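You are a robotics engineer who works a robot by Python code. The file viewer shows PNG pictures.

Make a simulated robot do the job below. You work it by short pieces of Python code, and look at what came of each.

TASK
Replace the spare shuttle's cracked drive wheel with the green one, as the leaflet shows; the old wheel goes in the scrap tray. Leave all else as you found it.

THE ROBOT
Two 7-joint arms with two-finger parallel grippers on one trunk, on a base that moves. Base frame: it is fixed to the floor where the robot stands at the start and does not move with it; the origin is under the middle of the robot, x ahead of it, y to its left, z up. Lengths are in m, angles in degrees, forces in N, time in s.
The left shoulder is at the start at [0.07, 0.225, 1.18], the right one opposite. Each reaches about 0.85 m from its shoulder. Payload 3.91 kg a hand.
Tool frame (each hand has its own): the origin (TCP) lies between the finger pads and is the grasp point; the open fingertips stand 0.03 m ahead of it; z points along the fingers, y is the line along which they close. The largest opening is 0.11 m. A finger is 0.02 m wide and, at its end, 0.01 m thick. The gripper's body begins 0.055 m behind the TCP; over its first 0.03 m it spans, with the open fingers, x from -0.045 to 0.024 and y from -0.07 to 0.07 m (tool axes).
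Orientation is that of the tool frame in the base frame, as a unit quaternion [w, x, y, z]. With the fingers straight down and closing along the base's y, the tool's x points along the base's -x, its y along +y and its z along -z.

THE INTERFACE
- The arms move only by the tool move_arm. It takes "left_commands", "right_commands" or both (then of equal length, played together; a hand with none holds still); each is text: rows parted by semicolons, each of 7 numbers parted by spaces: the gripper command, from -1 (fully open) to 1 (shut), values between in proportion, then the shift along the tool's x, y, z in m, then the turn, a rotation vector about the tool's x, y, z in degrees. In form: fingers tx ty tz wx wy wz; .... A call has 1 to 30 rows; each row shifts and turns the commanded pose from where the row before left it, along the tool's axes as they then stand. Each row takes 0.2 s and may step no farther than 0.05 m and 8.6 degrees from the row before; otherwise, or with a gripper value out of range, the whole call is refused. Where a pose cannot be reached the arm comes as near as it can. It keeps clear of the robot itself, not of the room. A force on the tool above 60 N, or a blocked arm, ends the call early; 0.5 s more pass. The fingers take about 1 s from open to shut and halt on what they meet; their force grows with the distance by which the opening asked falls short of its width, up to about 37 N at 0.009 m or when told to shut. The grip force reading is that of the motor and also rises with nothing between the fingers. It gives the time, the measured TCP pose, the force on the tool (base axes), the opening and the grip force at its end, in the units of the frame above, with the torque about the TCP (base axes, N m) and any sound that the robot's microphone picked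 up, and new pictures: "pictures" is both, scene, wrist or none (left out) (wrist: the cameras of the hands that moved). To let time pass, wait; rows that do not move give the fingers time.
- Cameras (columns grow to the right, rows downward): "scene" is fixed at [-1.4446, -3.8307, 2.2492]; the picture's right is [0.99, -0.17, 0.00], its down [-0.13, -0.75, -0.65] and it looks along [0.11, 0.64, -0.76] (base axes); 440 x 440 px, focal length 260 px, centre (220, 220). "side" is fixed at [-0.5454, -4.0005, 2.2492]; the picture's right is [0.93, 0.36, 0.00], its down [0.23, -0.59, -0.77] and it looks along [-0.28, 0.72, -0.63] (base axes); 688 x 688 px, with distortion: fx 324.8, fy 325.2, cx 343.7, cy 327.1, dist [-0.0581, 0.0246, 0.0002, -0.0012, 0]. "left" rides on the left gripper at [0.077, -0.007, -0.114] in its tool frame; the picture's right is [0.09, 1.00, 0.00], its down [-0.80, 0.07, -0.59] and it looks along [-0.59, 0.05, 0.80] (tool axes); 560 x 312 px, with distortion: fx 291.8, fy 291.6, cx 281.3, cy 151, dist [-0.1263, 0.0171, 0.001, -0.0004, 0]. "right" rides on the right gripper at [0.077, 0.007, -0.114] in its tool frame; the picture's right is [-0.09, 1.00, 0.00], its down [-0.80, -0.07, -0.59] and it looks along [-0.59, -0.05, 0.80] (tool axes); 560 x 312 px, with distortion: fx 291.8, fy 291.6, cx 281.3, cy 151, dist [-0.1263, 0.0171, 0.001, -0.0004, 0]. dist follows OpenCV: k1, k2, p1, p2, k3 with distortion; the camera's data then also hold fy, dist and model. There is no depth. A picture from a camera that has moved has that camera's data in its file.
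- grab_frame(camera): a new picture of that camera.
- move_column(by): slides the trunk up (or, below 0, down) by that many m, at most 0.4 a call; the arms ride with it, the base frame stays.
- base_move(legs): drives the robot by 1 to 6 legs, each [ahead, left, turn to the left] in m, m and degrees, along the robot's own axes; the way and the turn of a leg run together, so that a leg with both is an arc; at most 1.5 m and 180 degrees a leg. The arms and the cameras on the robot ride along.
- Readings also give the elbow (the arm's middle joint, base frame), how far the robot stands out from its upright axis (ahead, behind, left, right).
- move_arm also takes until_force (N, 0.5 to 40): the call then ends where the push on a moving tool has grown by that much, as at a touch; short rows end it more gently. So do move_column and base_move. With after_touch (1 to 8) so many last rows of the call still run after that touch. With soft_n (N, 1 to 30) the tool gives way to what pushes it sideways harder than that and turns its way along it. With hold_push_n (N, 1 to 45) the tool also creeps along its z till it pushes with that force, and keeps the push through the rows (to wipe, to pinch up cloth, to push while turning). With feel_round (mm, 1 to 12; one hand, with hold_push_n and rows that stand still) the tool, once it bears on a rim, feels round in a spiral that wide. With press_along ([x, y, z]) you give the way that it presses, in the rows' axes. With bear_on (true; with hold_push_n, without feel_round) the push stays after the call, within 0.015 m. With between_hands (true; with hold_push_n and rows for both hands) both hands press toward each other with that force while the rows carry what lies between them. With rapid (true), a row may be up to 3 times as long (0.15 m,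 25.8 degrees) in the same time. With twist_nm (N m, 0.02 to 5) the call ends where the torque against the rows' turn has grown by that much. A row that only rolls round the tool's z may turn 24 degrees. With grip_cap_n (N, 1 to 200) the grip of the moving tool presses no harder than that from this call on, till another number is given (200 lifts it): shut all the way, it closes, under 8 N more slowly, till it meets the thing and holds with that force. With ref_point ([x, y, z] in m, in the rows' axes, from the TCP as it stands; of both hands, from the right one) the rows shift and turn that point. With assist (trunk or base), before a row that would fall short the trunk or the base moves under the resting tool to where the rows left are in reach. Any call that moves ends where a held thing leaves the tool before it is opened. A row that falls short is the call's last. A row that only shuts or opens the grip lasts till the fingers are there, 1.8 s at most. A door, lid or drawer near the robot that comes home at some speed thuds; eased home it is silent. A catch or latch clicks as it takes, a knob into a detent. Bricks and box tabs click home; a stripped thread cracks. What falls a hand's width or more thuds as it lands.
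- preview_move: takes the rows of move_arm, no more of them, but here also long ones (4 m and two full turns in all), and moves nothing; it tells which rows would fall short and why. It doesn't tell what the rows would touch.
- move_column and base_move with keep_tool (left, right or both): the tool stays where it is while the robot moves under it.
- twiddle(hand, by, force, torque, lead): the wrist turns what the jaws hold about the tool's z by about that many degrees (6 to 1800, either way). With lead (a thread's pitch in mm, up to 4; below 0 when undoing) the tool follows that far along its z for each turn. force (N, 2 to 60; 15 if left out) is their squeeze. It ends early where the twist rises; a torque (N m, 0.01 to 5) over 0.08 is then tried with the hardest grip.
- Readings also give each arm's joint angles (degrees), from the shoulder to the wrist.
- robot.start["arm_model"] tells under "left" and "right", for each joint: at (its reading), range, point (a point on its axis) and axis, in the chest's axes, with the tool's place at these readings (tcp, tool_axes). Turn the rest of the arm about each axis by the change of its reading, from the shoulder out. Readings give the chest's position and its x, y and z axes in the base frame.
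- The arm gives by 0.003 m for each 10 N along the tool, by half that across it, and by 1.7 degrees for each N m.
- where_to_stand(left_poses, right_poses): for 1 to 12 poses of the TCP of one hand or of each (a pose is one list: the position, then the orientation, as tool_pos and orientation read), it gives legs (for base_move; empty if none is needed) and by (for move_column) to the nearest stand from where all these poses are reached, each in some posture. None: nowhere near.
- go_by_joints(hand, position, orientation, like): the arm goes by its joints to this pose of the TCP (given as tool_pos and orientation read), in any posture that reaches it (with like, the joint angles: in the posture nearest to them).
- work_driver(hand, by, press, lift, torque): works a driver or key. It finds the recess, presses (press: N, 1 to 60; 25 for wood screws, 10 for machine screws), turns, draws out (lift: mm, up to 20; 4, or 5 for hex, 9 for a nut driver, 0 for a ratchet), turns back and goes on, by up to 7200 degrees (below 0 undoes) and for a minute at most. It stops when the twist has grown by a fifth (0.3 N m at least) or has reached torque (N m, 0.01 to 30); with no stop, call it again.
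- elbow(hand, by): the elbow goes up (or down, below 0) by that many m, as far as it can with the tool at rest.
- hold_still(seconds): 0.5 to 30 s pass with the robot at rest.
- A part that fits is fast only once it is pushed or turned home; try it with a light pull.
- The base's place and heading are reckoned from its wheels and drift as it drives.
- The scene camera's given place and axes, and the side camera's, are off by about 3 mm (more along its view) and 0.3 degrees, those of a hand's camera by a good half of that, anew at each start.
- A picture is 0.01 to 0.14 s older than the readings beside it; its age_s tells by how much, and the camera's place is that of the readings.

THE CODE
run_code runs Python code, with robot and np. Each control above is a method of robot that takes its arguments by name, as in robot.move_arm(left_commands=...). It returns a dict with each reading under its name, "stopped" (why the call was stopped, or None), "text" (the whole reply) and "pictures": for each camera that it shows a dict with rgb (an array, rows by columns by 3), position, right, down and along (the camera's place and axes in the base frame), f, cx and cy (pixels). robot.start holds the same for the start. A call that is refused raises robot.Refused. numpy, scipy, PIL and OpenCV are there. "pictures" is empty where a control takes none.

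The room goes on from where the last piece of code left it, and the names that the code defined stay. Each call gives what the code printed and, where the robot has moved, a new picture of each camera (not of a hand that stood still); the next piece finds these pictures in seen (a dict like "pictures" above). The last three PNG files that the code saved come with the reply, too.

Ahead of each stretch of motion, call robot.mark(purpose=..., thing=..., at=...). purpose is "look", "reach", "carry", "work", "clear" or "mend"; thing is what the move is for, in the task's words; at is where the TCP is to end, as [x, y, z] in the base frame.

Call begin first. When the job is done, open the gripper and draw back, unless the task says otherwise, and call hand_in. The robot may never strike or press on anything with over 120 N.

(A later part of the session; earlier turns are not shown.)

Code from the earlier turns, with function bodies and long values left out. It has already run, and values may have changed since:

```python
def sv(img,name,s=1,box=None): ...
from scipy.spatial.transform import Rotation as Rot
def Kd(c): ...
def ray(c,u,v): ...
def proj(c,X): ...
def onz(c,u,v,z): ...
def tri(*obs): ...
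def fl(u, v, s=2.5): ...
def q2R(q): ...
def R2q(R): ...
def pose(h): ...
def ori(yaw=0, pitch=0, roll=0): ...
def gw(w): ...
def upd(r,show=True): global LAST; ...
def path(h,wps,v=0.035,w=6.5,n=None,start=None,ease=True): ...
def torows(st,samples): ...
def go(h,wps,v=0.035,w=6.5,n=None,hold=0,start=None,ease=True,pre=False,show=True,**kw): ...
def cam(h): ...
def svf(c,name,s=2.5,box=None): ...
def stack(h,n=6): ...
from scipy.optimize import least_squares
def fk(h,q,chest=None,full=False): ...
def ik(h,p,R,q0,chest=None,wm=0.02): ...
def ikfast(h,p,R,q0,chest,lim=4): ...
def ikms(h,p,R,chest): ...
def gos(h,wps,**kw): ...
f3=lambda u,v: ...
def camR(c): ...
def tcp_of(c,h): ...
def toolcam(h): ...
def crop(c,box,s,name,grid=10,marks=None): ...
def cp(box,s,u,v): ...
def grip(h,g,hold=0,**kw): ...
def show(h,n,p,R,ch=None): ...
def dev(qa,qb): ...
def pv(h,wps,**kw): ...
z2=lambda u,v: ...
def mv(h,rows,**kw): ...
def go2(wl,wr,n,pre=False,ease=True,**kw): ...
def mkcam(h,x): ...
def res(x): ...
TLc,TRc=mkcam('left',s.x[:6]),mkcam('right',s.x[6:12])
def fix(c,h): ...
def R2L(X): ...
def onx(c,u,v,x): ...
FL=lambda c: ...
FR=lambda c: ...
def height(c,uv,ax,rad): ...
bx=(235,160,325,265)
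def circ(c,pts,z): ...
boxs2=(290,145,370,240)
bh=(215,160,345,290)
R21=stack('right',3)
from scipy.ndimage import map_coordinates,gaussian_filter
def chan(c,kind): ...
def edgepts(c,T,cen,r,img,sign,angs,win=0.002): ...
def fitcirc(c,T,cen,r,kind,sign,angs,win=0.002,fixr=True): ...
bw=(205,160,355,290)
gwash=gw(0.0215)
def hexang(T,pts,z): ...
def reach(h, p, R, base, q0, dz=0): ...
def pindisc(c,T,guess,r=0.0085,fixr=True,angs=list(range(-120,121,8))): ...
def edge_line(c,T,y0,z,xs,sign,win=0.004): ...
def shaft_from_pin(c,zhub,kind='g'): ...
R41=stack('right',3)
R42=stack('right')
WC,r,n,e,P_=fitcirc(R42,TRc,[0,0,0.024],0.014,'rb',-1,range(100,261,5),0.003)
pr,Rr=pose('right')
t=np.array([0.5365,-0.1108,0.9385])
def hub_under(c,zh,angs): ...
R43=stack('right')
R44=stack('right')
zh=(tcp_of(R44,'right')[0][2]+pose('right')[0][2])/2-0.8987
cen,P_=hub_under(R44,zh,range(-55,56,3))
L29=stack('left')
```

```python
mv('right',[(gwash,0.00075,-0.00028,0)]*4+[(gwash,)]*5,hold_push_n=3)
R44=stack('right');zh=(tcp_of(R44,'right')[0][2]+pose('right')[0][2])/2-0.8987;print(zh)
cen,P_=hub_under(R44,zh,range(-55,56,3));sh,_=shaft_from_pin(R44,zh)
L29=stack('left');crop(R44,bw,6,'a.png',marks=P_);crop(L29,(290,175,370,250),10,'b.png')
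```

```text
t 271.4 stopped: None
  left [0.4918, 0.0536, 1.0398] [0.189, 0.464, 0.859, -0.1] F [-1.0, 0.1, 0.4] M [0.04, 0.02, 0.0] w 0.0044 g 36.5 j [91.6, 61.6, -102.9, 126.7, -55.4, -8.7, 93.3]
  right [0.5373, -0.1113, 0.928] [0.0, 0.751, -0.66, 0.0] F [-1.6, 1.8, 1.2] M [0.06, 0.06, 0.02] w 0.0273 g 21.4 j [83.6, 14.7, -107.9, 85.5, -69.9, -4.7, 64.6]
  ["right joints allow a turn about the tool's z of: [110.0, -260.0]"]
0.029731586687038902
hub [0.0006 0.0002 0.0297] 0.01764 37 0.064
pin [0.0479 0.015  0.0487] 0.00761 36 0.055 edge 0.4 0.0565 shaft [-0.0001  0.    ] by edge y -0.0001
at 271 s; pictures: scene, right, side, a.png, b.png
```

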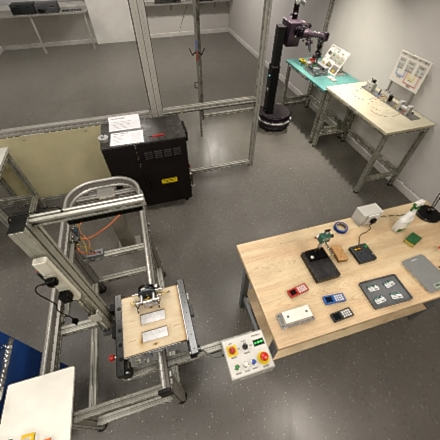

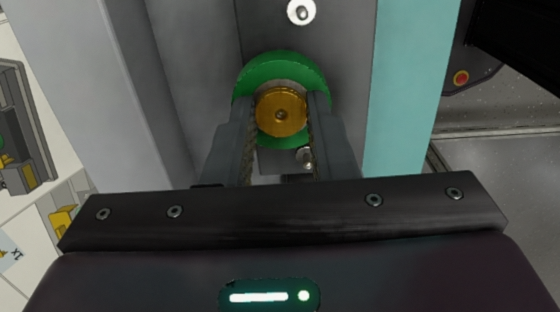

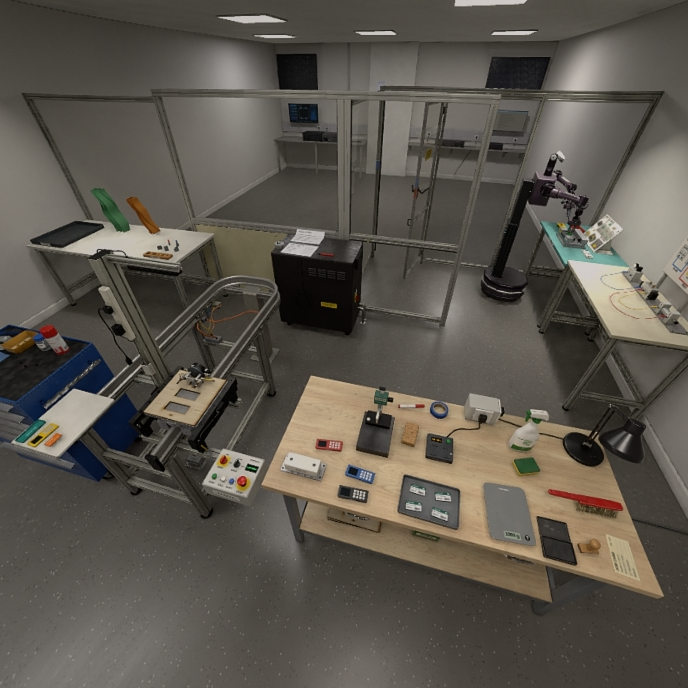

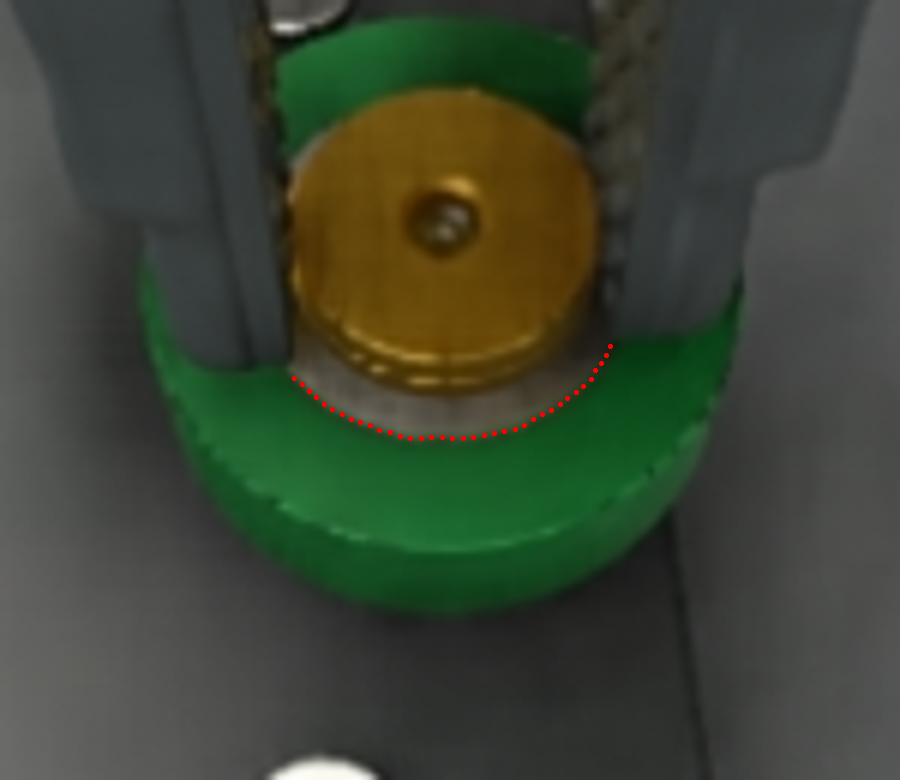

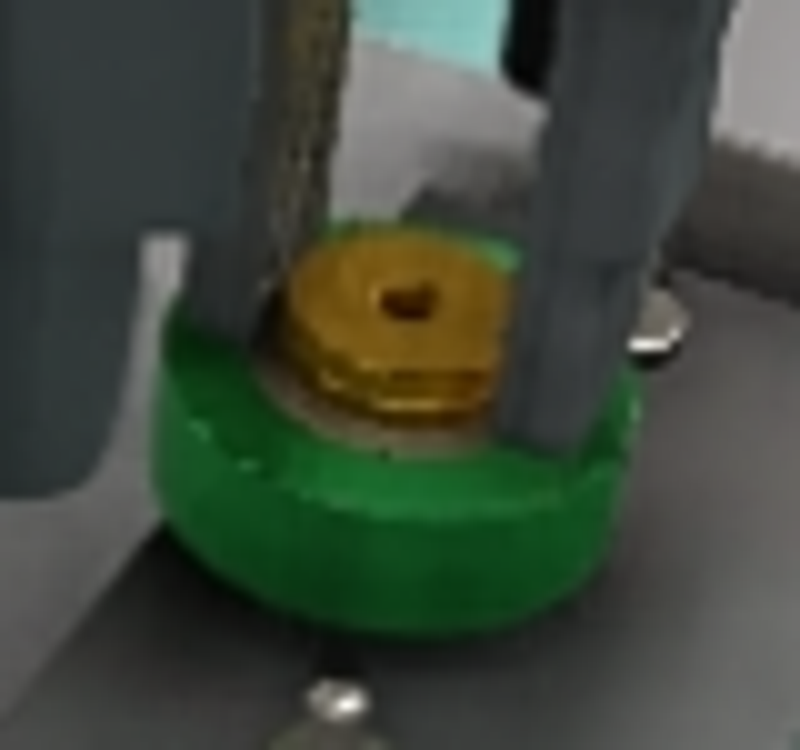

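```python
pr,Rr=pose('right')
robot.mark(purpose='clear',thing='brass washer',at=(pr+[0,0,0.03]).round(3).tolist())
grip('right',gw(0.04),pictures='none')
R45=stack('right',3)
S_est=onz(FR(R42),49.5,89,0.8225);print(S_est)
t=np.array([S_est[0],S_est[1],0.868])
robot.mark(purpose='reach',thing='wheel screw',at=t.round(3).tolist())
gos('right',[(pr+[0,0,0.028],Rr,None),((0.60,-0.22,0.968),ori(145),gw(0.03)),((0.675,-0.33,0.935),ori(200),gw(0.022)),((t[0],t[1],0.895),ori(215),gw(0.022)),(t,ori(215),gw(0.022))],v=0.035,w=7)
R46=stack('right');crop(R46,bh,8,'a.png');crop(R45,bw,4,'b.png');print(tcp_of(R46,'right')[0])
```

```text
t 272.4 stopped: None
  left [0.492, 0.0532, 1.0397] [0.189, 0.464, 0.859, -0.1] F [-0.8, 0.3, -0.6] M [0.0, -0.01, -0.02] w 0.0044 g 37.1 j [91.6, 61.7, -102.9, 126.7, -55.4, -8.7, 93.3]
  right [0.5364, -0.1114, 0.929] [0.003, 0.75, -0.661, 0.003] F [1.2, -0.2, 2.6] M [-0.01, -0.05, 0.0] w 0.0399 g 0.1 j [83.7, 14.2, -108.0, 85.0, -70.4, -4.7, 64.7]
  ["right joints allow a turn about the tool's z of: [110.0, -260.0]"]
[ 0.6852 -0.3396  0.8225]
t 277.5 stopped: None
  left [0.4925, 0.0521, 1.0407] [0.189, 0.464, 0.859, -0.1] F [-1.0, -0.4, 0.5] M [0.02, -0.01, -0.01] w 0.0044 g 37.5 j [91.2, 61.6, -103.2, 126.6, -55.0, -9.1, 93.0]
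  right [0.6862, -0.3397, 0.8628] [0.0, 0.954, 0.3, 0.0] F [1.0, 0.2, 0.3] M [0.0, 0.0, 0.02] w 0.0222 g 0.0 j [80.2, 19.6, -124.9, 44.3, -54.8, 18.9, -90.0]
  ["right joints allow a turn about the tool's z of: [360.0, -100.0]"]
[ 0.6859 -0.3393  0.8642]
at 277 s; pictures: scene, right, side, a.png, b.png
```

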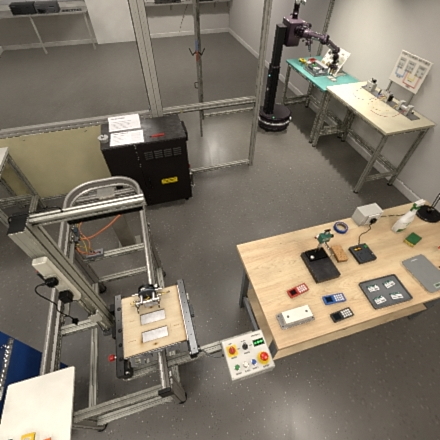

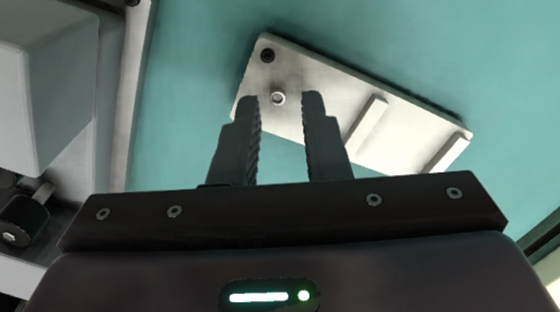

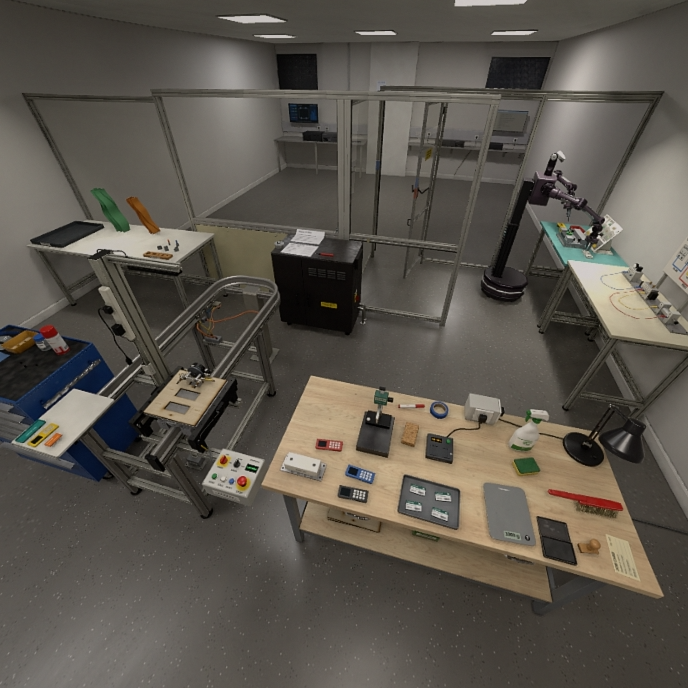

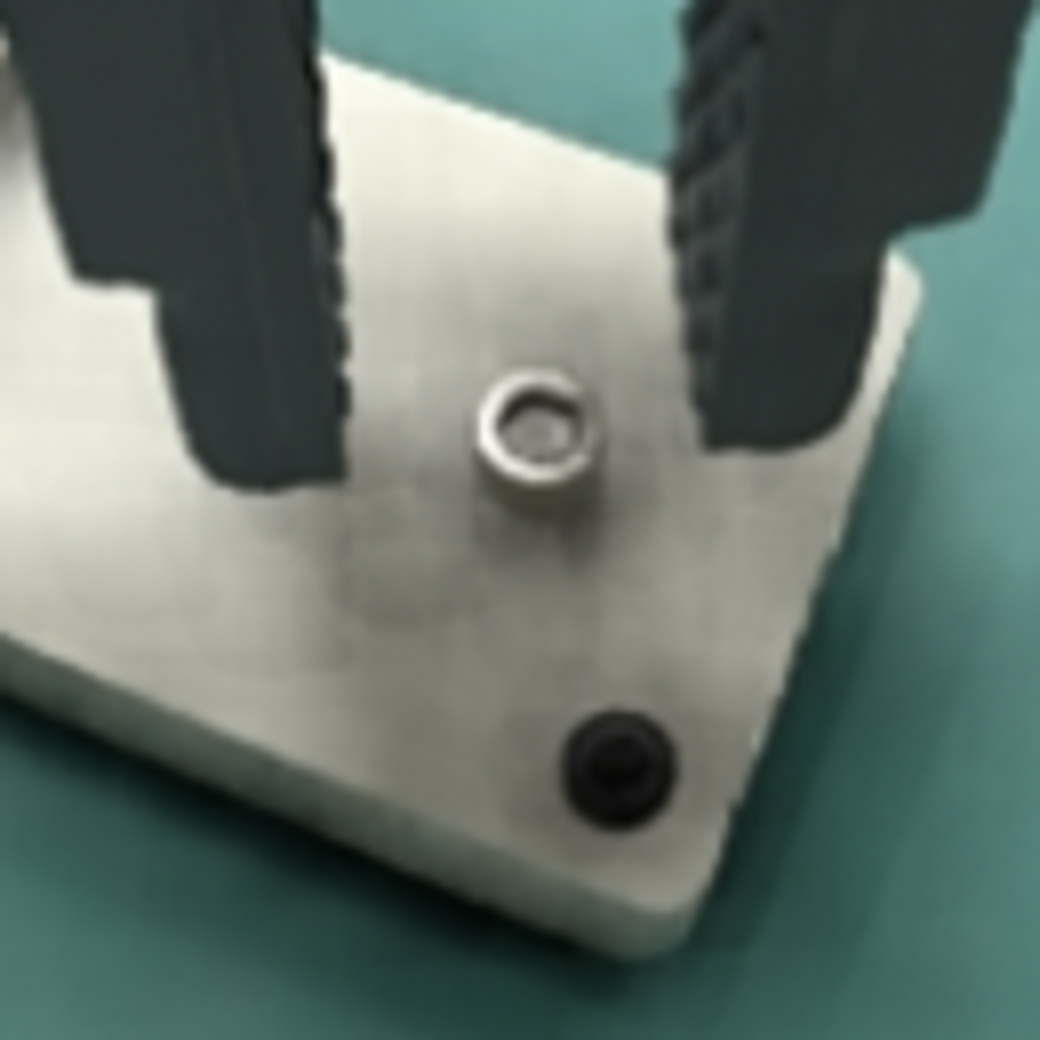

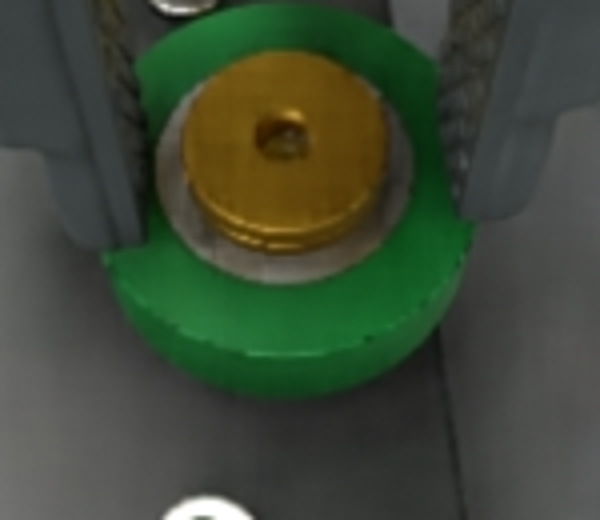

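```python
d=onz(TRc,*cp(bh,8,538,427),0.041);print(d)
g=gw(0.016)
mv('right',[(g,d[0]*0.5,d[1]*0.5,0.004),(g,d[0]*0.5,d[1]*0.5,0.004),(g,0,0,0.003)]+[(g,0,0,0.0015)]*5,until_force=2.5)
R47=stack('right');crop(R47,bh,8,'a.png');print(tcp_of(R47,'right')[0])
```

```text
[ 0.0014 -0.0018  0.041 ]
t 280.0 stopped: None
  left [0.4925, 0.0524, 1.041] [0.189, 0.464, 0.859, -0.1] F [0.4, -0.3, -0.5] M [0.03, 0.02, -0.01] w 0.0044 g 37.5 j [91.3, 61.7, -103.2, 126.6, -55.0, -9.1, 93.0]
  right [0.6852, -0.3389, 0.848] [0.0, 0.954, 0.3, -0.001] F [-0.1, 0.1, -0.3] M [-0.02, 0.03, -0.02] w 0.0163 g 0.1 j [77.8, 17.9, -125.6, 40.8, -53.4, 19.7, -90.4]
  ["right joints allow a turn about the tool's z of: [360.0, -100.0]"]
[ 0.6836 -0.3393  0.8474]
at 280 s; pictures: scene, right, side, a.png
```

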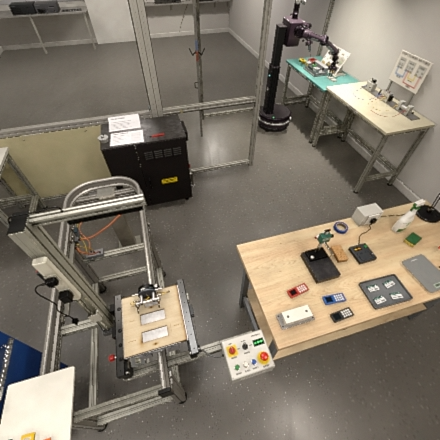

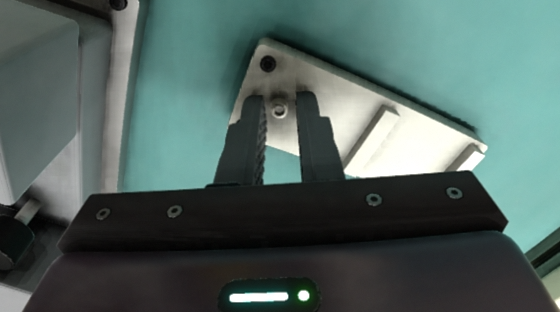

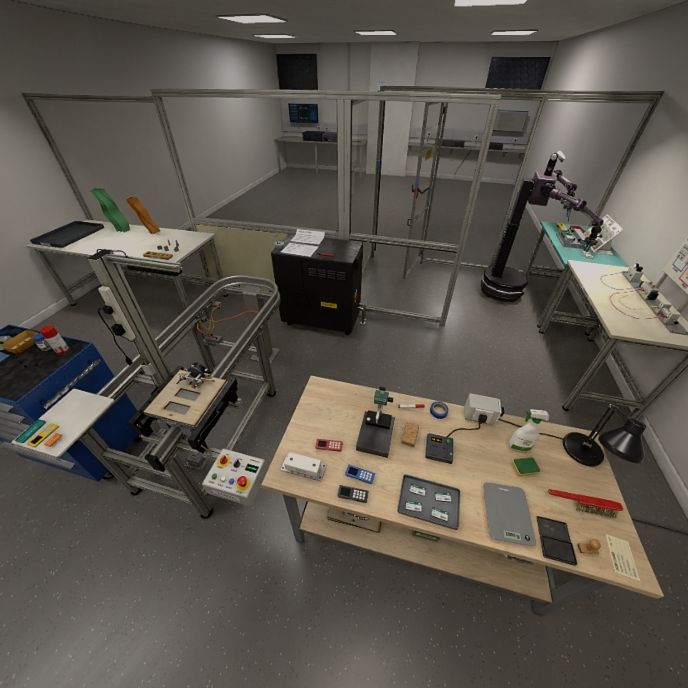

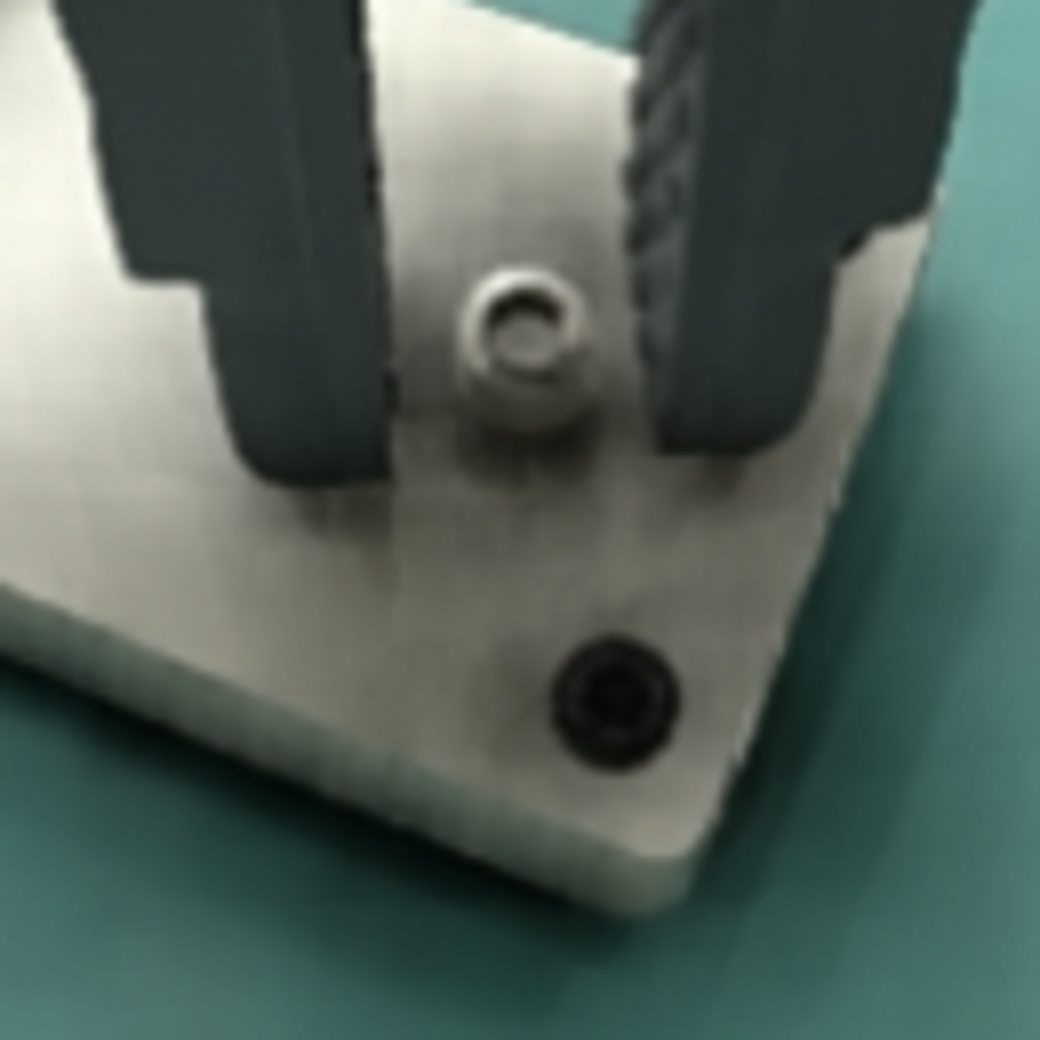

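```python
def plane_reg(c0,c1,T,z0,region,init=(0,0,0,0),maskfn=None,step=0.0005):
    """find (dx,dy,dz,rot) so that plane points X(z0) of c0 appear at Rz X + d in c1 (tool frames)"""
    xs=np.arange(region[0],region[1],step);ys=np.arange(region[2],region[3],step);X,Y=np.meshgrid(xs,ys);X=X.ravel();Y=Y.ravel()
    if maskfn is not None: m=maskfn(X,Y);X=X[m];Y=Y[m]
    Pw=np.c_[X,Y,np.full(len(X),z0)];uv=proj(T,Pw);m=(uv[:,1]>3)&(uv[:,0]>3)&(uv[:,0]<556);Pw=Pw[m];uv=uv[m]
    def prep(c,s):
        g=np.log(chan(c,'g')+10);return gaussian_filter(g,s)-gaussian_filter(g,s*4)
    x=np.array(init,float)
    for s_ in (2.0,0.9):
        a,b=prep(c0,s_),prep(c1,s_);v0=map_coordinates(a,[uv[:,1],uv[:,0]],order=1)
        def f(x):
            u=proj(T,Rot.from_euler('z',x[3],degrees=True).apply(Pw)+x[:3]/1000);return map_coordinates(b,[u[:,1],u[:,0]],order=1,mode='nearest')-v0
        x=least_squares(f,x,loss='soft_l1',f_scale=0.03,diff_step=None,x_scale=1,jac=lambda x:np.stack([(f(x+e*0.05)-f(x-e*0.05))/0.1 for e in np.eye(4)],1)).x
    return x
print(plane_reg(R21,R47,TRc,0.0298,(-0.03,0.05,-0.03,0.125),(1,-1,0.5,0),lambda X,Y:(X>0.016)|(Y>0.036)))
for z in(0.0248,0.026):print(onz(TRc,*cp(bh,8,525,328),z))
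```

```text
[ 2.1635 -0.5385 -0.8487 -0.8735]
[ 0.0018 -0.0007  0.0248]
[ 0.0012 -0.0008  0.026 ]
at 280 s; pictures: none, as the robot has not moved
```

```python
mv('right',[(gw(0.016),0.0018,-0.0006,-0.0005)],pictures='none')
R48=stack('right',3);print(plane_reg(R21,R48,TRc,0.0298,(-0.03,0.05,-0.03,0.125),(0,0,0,-0.8),lambda X,Y:(X>0.016)|(Y>0.036)));crop(R48,bh,6,'a.png')
```

```text
t 280.7 stopped: None
  left [0.4925, 0.0525, 1.0409] [0.189, 0.464, 0.859, -0.1] F [-0.7, 0.0, 0.2] M [0.0, 0.0, 0.02] w 0.0044 g 36.7 j [91.3, 61.7, -103.2, 126.6, -55.0, -9.1, 93.0]
  right [0.6875, -0.3366, 0.8485] [0.0, 0.954, 0.3, -0.001] F [0.5, 0.2, 0.2] M [-0.02, -0.01, 0.02] w 0.0163 g 0.1 j [77.8, 17.4, -125.7, 40.3, -53.6, 20.0, -90.4]
  ["right joints allow a turn about the tool's z of: [360.0, -100.0]"]
[ 0.0239  0.3832 -0.0602 -0.7987]
at 281 s; pictures: scene, side, a.png
```

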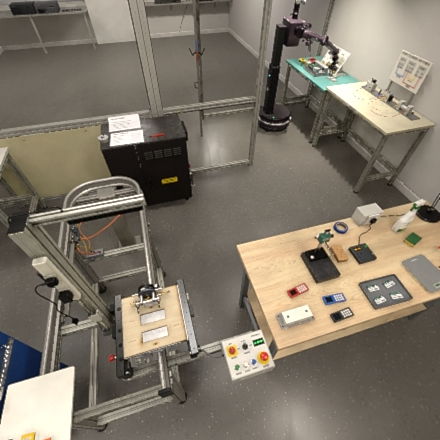

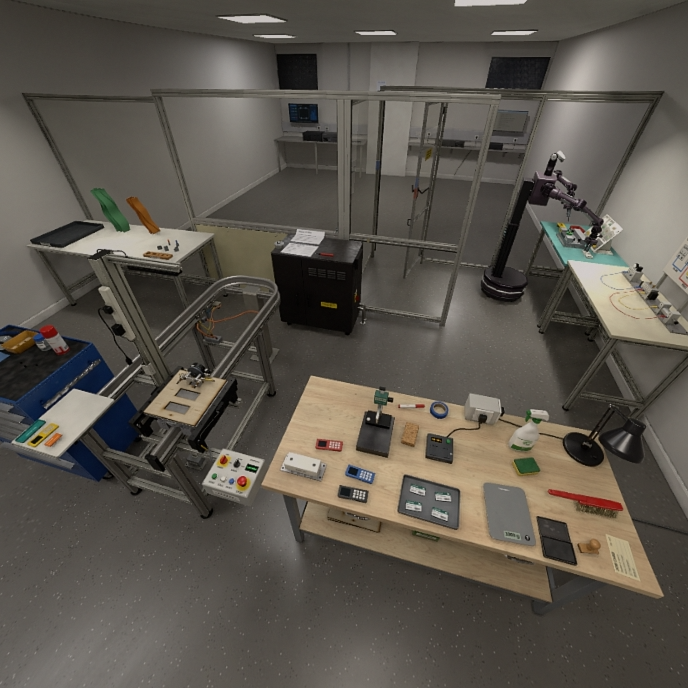

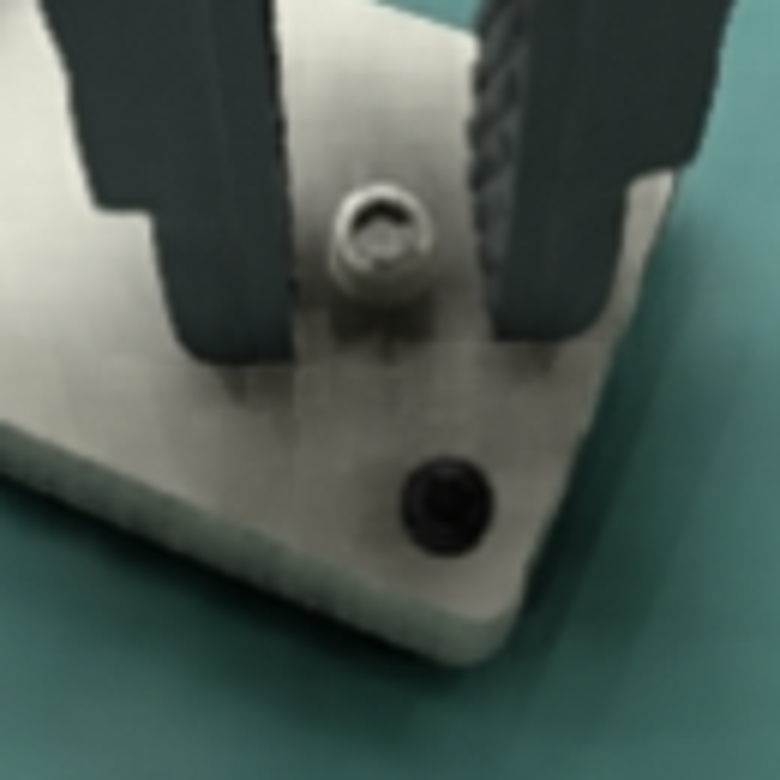

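```python
grip('right',0.95,hold=2,pictures='none')
pr,Rr=pose('right')
robot.mark(purpose='carry',thing='wheel screw (into the washer and shaft)',at=[0.537,-0.111,0.94])
mv('right',[(0.95,0,0,-0.003),(0.95,0,0,-0.005),(0.95,0,0,-0.006),(0.95,0,0,-0.008)],pictures='none')
R49=cam('right');crop(R49,bh,5,'b.png')
pr,Rr=pose('right');t=np.array([0.537,-0.1112,0.9585])
gos('right',[(pr+[0,0,0.04],Rr,None),((0.64,-0.28,0.975),ori(215),None),((0.545,-0.125,0.985),ori(215),None),(t+[0,0,0.01],ori(215),None),(t,ori(215),None)],v=0.033)
R50=stack('right');L30=stack('left');crop(R50,bx,10,'a.png');crop(L30,boxs2,10,'c.png')
```

```text
t 281.8 stopped: None
  left [0.4925, 0.0524, 1.041] [0.189, 0.464, 0.859, -0.1] F [0.4, 0.2, 0.7] M [0.01, 0.0, 0.03] w 0.0044 g 36.7 j [91.3, 61.7, -103.2, 126.6, -55.0, -9.1, 93.0]
  right [0.6875, -0.3368, 0.8484] [0.0, 0.954, 0.3, -0.001] F [-0.4, 0.2, 0.7] M [-0.01, -0.01, -0.04] w 0.0084 g 21.5 j [77.8, 17.3, -125.7, 40.1, -53.6, 20.2, -90.5]
  ["right joints allow a turn about the tool's z of: [360.0, -100.0]"]
t 283.0 stopped: None
  left [0.4924, 0.0523, 1.041] [0.189, 0.464, 0.859, -0.1] F [-0.4, -0.1, 0.5] M [0.03, 0.01, -0.03] w 0.0044 g 37.2 j [91.3, 61.7, -103.2, 126.6, -55.0, -9.1, 93.0]
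  right [0.6859, -0.3367, 0.8696] [0.0, 0.954, 0.3, -0.001] F [-0.4, -0.4, -0.1] M [-0.01, 0.0, 0.02] w 0.0084 g 21.8 j [81.0, 19.8, -124.7, 45.2, -55.6, 18.8, -89.8]
  ["right joints allow a turn about the tool's z of: [360.0, -100.0]"]
t 286.8 stopped: None
  left [0.4924, 0.0531, 1.0406] [0.189, 0.464, 0.859, -0.1] F [-0.2, -0.3, -1.1] M [0.02, 0.0, -0.01] w 0.0044 g 37.0 j [91.3, 61.6, -103.2, 126.5, -55.0, -9.1, 93.0]
  right [0.5374, -0.1107, 0.96] [-0.003, 0.954, 0.299, 0.0] F [0.0, 0.2, 0.0] M [0.03, -0.02, -0.01] w 0.0084 g 21.9 j [89.1, 15.1, -109.6, 89.0, -69.7, -0.7, -49.7]
  ["right joints allow a turn about the tool's z of: [230.0, -140.0]"]
at 287 s; pictures: scene, right, side, b.png, a.png, c.png
```

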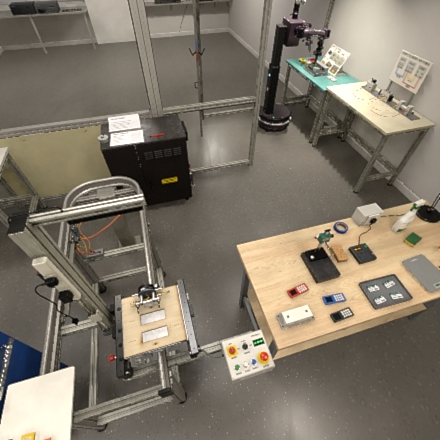

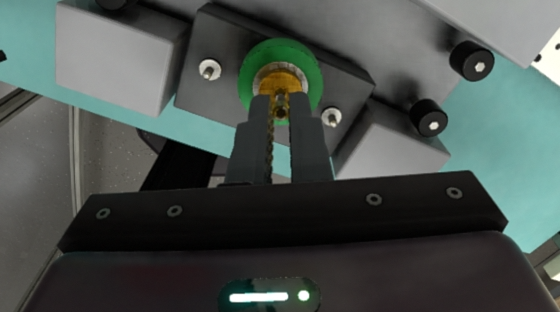

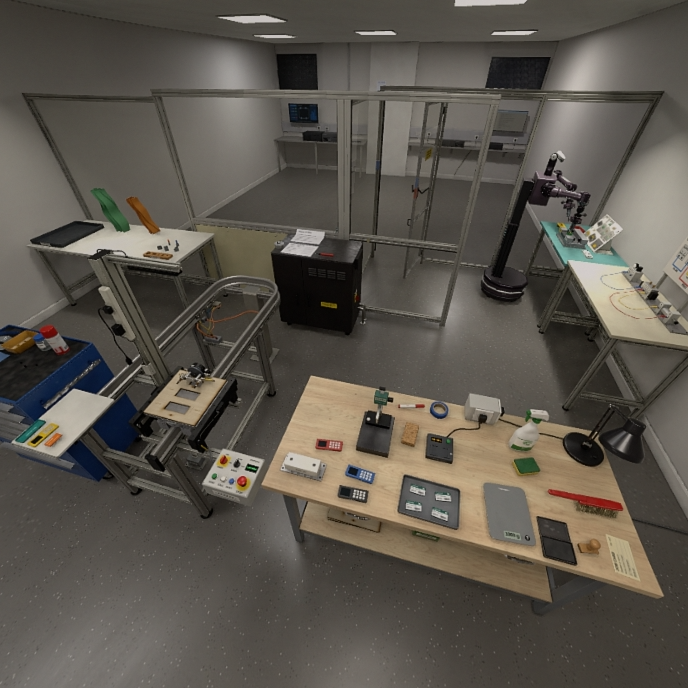

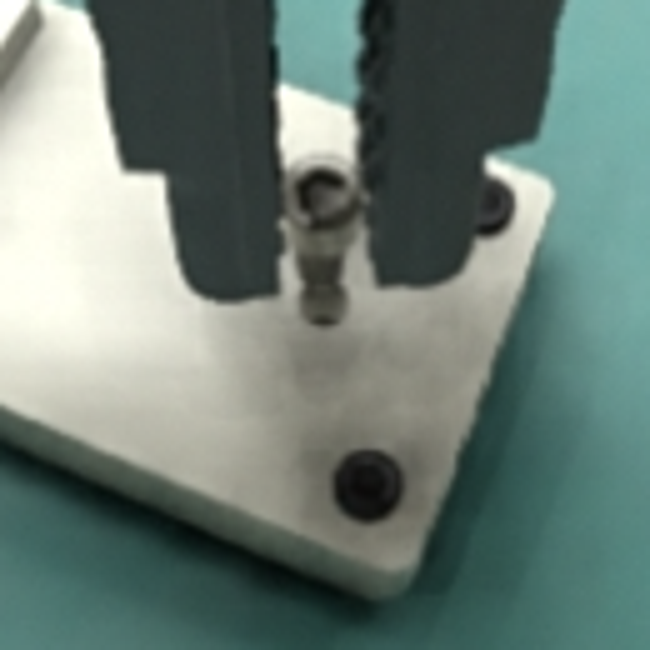

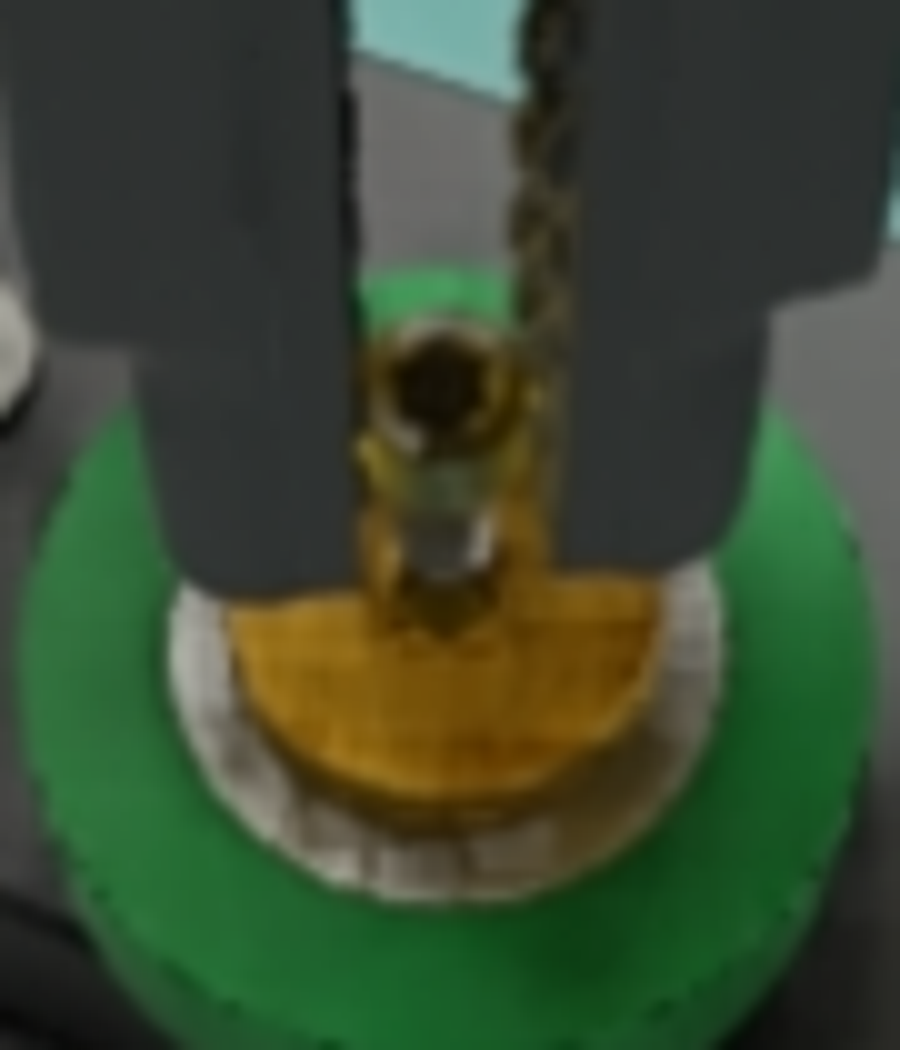

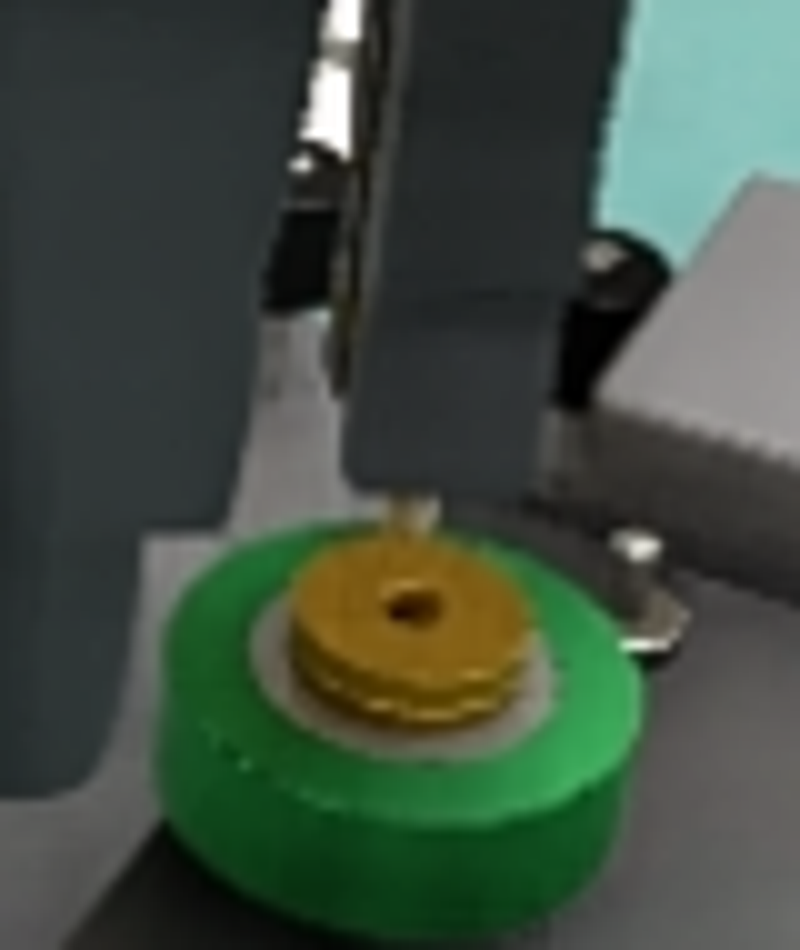

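```python
def hubfit(c,angs=range(-85,86,3)):
    zh=(tcp_of(c,'right')[0][2]+pose('right')[0][2])/2-0.8987
    cen,r,n,e,P_=fitcirc(c,TRc,[0,0,zh],0.018,'r',-1,angs,0.004);c2,r2,*_=fitcirc(c,TRc,np.r_[cen[:2],zh],0.018,'r',-1,angs,0.002,fixr=False)
    print('zh',round(zh,4),'hub',cen,n,round(e,3),'fixed z',c2,round(r2,5));return (cen+c2)/2,P_
cen,P_=hubfit(R50)
print('head',onz(TRc,*cp(bx,10,442,388),0.0248),'tip',onz(TRc,*cp(bx,10,444,583),0.0445))
d=cen[:2]-[0.0004,0]
mv('right',[(0.95,d[0]*0.6,d[1]*0.6,0.002),(0.95,d[0]*0.4,d[1]*0.4,0.003),(0.95,0,0,0.002)],until_force=2.5,pictures='none')
R51=stack('right',4);cen,P_=hubfit(R51,range(-70,71,3));L31=stack('left',4);crop(R51,bx,8,'a.png',marks=P_);crop(L31,boxs2,8,'c.png')
```

```text
zh 0.0615 hub [-0.0013 -0.0006  0.0618] 57 0.066 fixed z [-0.0012 -0.0006  0.0615] 0.01796
head [ 0.0004 -0.0001  0.0248] tip [ 0.0028 -0.      0.0445]
t 287.7 stopped: None
  left [0.4924, 0.0531, 1.0406] [0.189, 0.464, 0.859, -0.1] F [-0.5, -0.2, 0.0] M [0.0, 0.04, 0.02] w 0.0044 g 37.5 j [91.3, 61.6, -103.2, 126.5, -55.0, -9.1, 93.0]
  right [0.5369, -0.1124, 0.9519] [-0.003, 0.954, 0.299, 0.0] F [-0.3, 0.2, 0.3] M [0.01, -0.02, 0.01] w 0.0084 g 21.8 j [88.3, 15.1, -110.1, 88.6, -69.0, -1.3, -50.2]
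  ["right joints allow a turn about the tool's z of: [230.0, -140.0]"]
zh 0.0535 hub [ 0.0004 -0.0022  0.0527] 47 0.06 fixed z [ 0.     -0.0022  0.0535] 0.0181
at 288 s; pictures: scene, right, side, a.png, c.png
```

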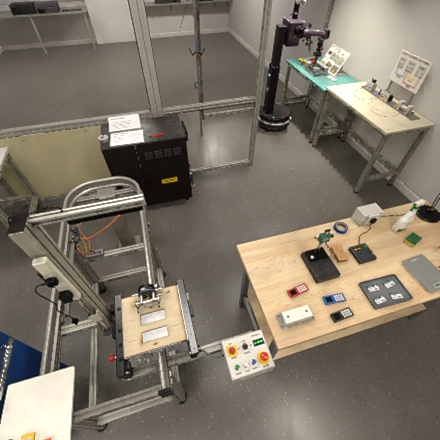

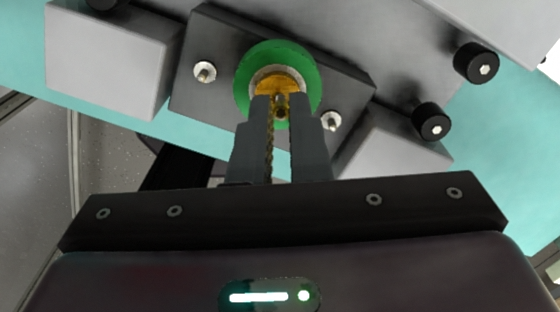

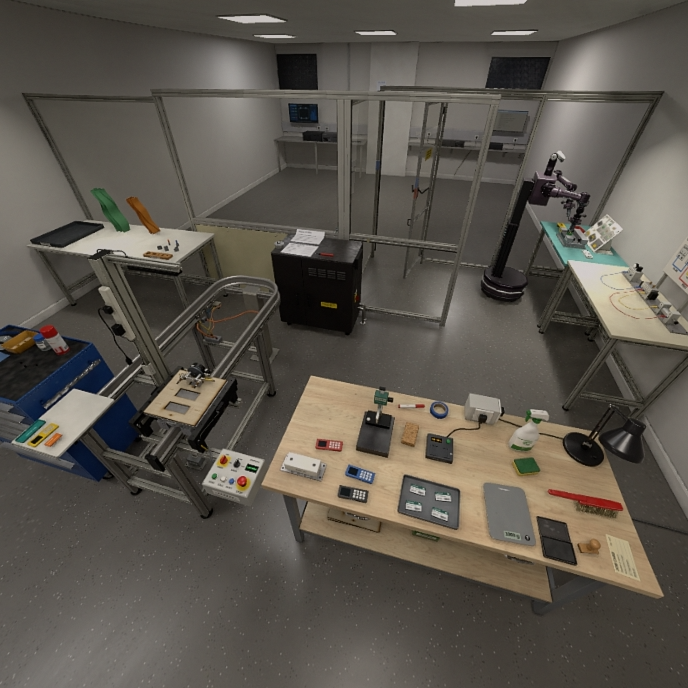

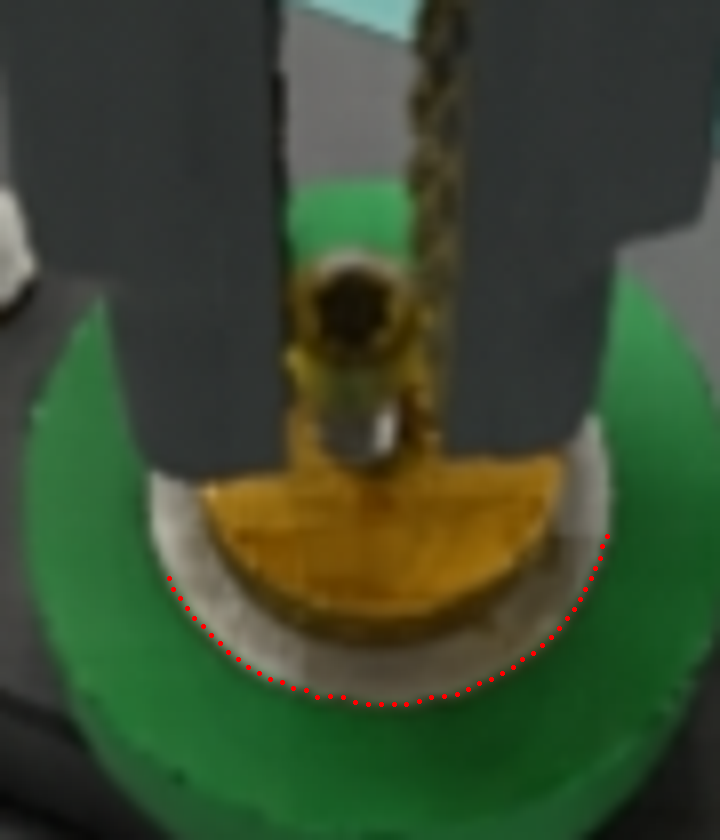

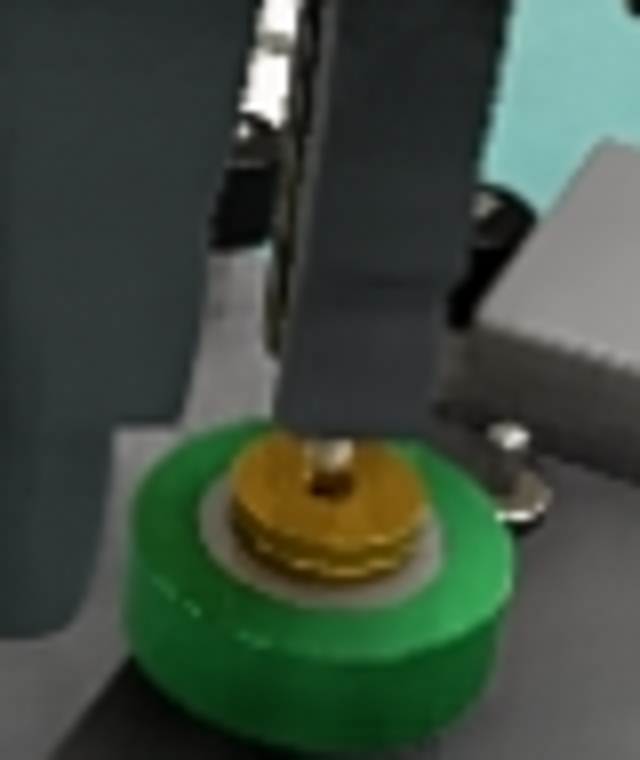

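```python
for it in range(3):
    d=cen[:2]-[0.0003,0]
    if np.linalg.norm(d)<0.0006: break
    mv('right',[(0.95,d[0]*0.8,d[1]*0.8,0.0002)],pictures='none')
    R51=stack('right',3);cen,P_=hubfit(R51,range(-70,71,3))
if np.linalg.norm(cen[:2]-[0.0003,0])<0.0008:
    mv('right',[(0.95,0,0,0.001)]*3+[(0.95,0,0,0.0015)]*10,until_force=3)
    R52=stack('right',4);cen,P_=hubfit(R52,range(-60,61,3));L32=stack('left',4);crop(R52,bx,8,'a.png',marks=P_);crop(L32,boxs2,8,'c.png')
```

```text
t 288.4 stopped: None
  left [0.4923, 0.0531, 1.0406] [0.189, 0.464, 0.859, -0.1] F [-0.6, -0.3, 0.0] M [-0.03, -0.02, -0.01] w 0.0044 g 37.1 j [91.3, 61.6, -103.2, 126.5, -55.0, -9.1, 93.0]
  right [0.5368, -0.1115, 0.9503] [-0.003, 0.954, 0.299, 0.0] F [0.3, -0.1, 0.2] M [0.04, -0.01, 0.01] w 0.0084 g 22.0 j [88.2, 15.1, -110.1, 88.9, -68.9, -1.5, -50.0]
  ["right joints allow a turn about the tool's z of: [230.0, -140.0]"]
zh 0.0527 hub [ 0.0012 -0.0005  0.0534] 47 0.066 fixed z [ 0.0016 -0.0005  0.0527] 0.01791
t 288.9 stopped: None
  left [0.4923, 0.0532, 1.0406] [0.189, 0.464, 0.859, -0.1] F [0.1, 0.0, 0.1] M [-0.02, -0.02, -0.03] w 0.0044 g 37.4 j [91.3, 61.6, -103.2, 126.5, -55.0, -9.1, 93.0]
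  right [0.5354, -0.1116, 0.9513] [-0.003, 0.954, 0.299, 0.0] F [0.1, 0.0, 0.7] M [0.0, -0.02, 0.04] w 0.0084 g 21.8 j [88.2, 14.9, -110.1, 88.7, -69.0, -1.4, -49.9]
  ["right joints allow a turn about the tool's z of: [230.0, -140.0]"]
zh 0.0533 hub [0.0004 0.0004 0.0533] 47 0.061 fixed z [0.0004 0.0004 0.0533] 0.018
t 291.5 stopped: stopped in row 10 (right hand): the force on the tool changed by as much as was asked; the commanded pose now lies on the row's line, as far along as the tool got
  left [0.4924, 0.053, 1.0406] [0.189, 0.464, 0.859, -0.1] F [0.8, 0.6, -0.3] M [0.0, 0.01, -0.01] w 0.0044 g 36.7 j [91.3, 61.6, -103.2, 126.5, -55.0, -9.1, 93.0]
  right [0.5353, -0.112, 0.9396] [-0.002, 0.954, 0.299, 0.001] F [-0.1, -0.5, -0.7] M [0.02, 0.01, 0.03] w 0.0084 g 21.8 j [87.0, 14.5, -110.8, 87.5, -67.9, -2.1, -50.6]
  ["right joints allow a turn about the tool's z of: [230.0, -140.0]", "stopped in row 10 (right hand): the force on the tool changed by as much as was asked; the commanded pose now lies on the row's line, as far along as the tool got"]
zh 0.0411 hub [ 0.0007 -0.0003  0.0417] 41 0.058 fixed z [ 0.0011 -0.0003  0.0411] 0.01789
at 291 s; pictures: scene, right, side, a.png, c.png
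```

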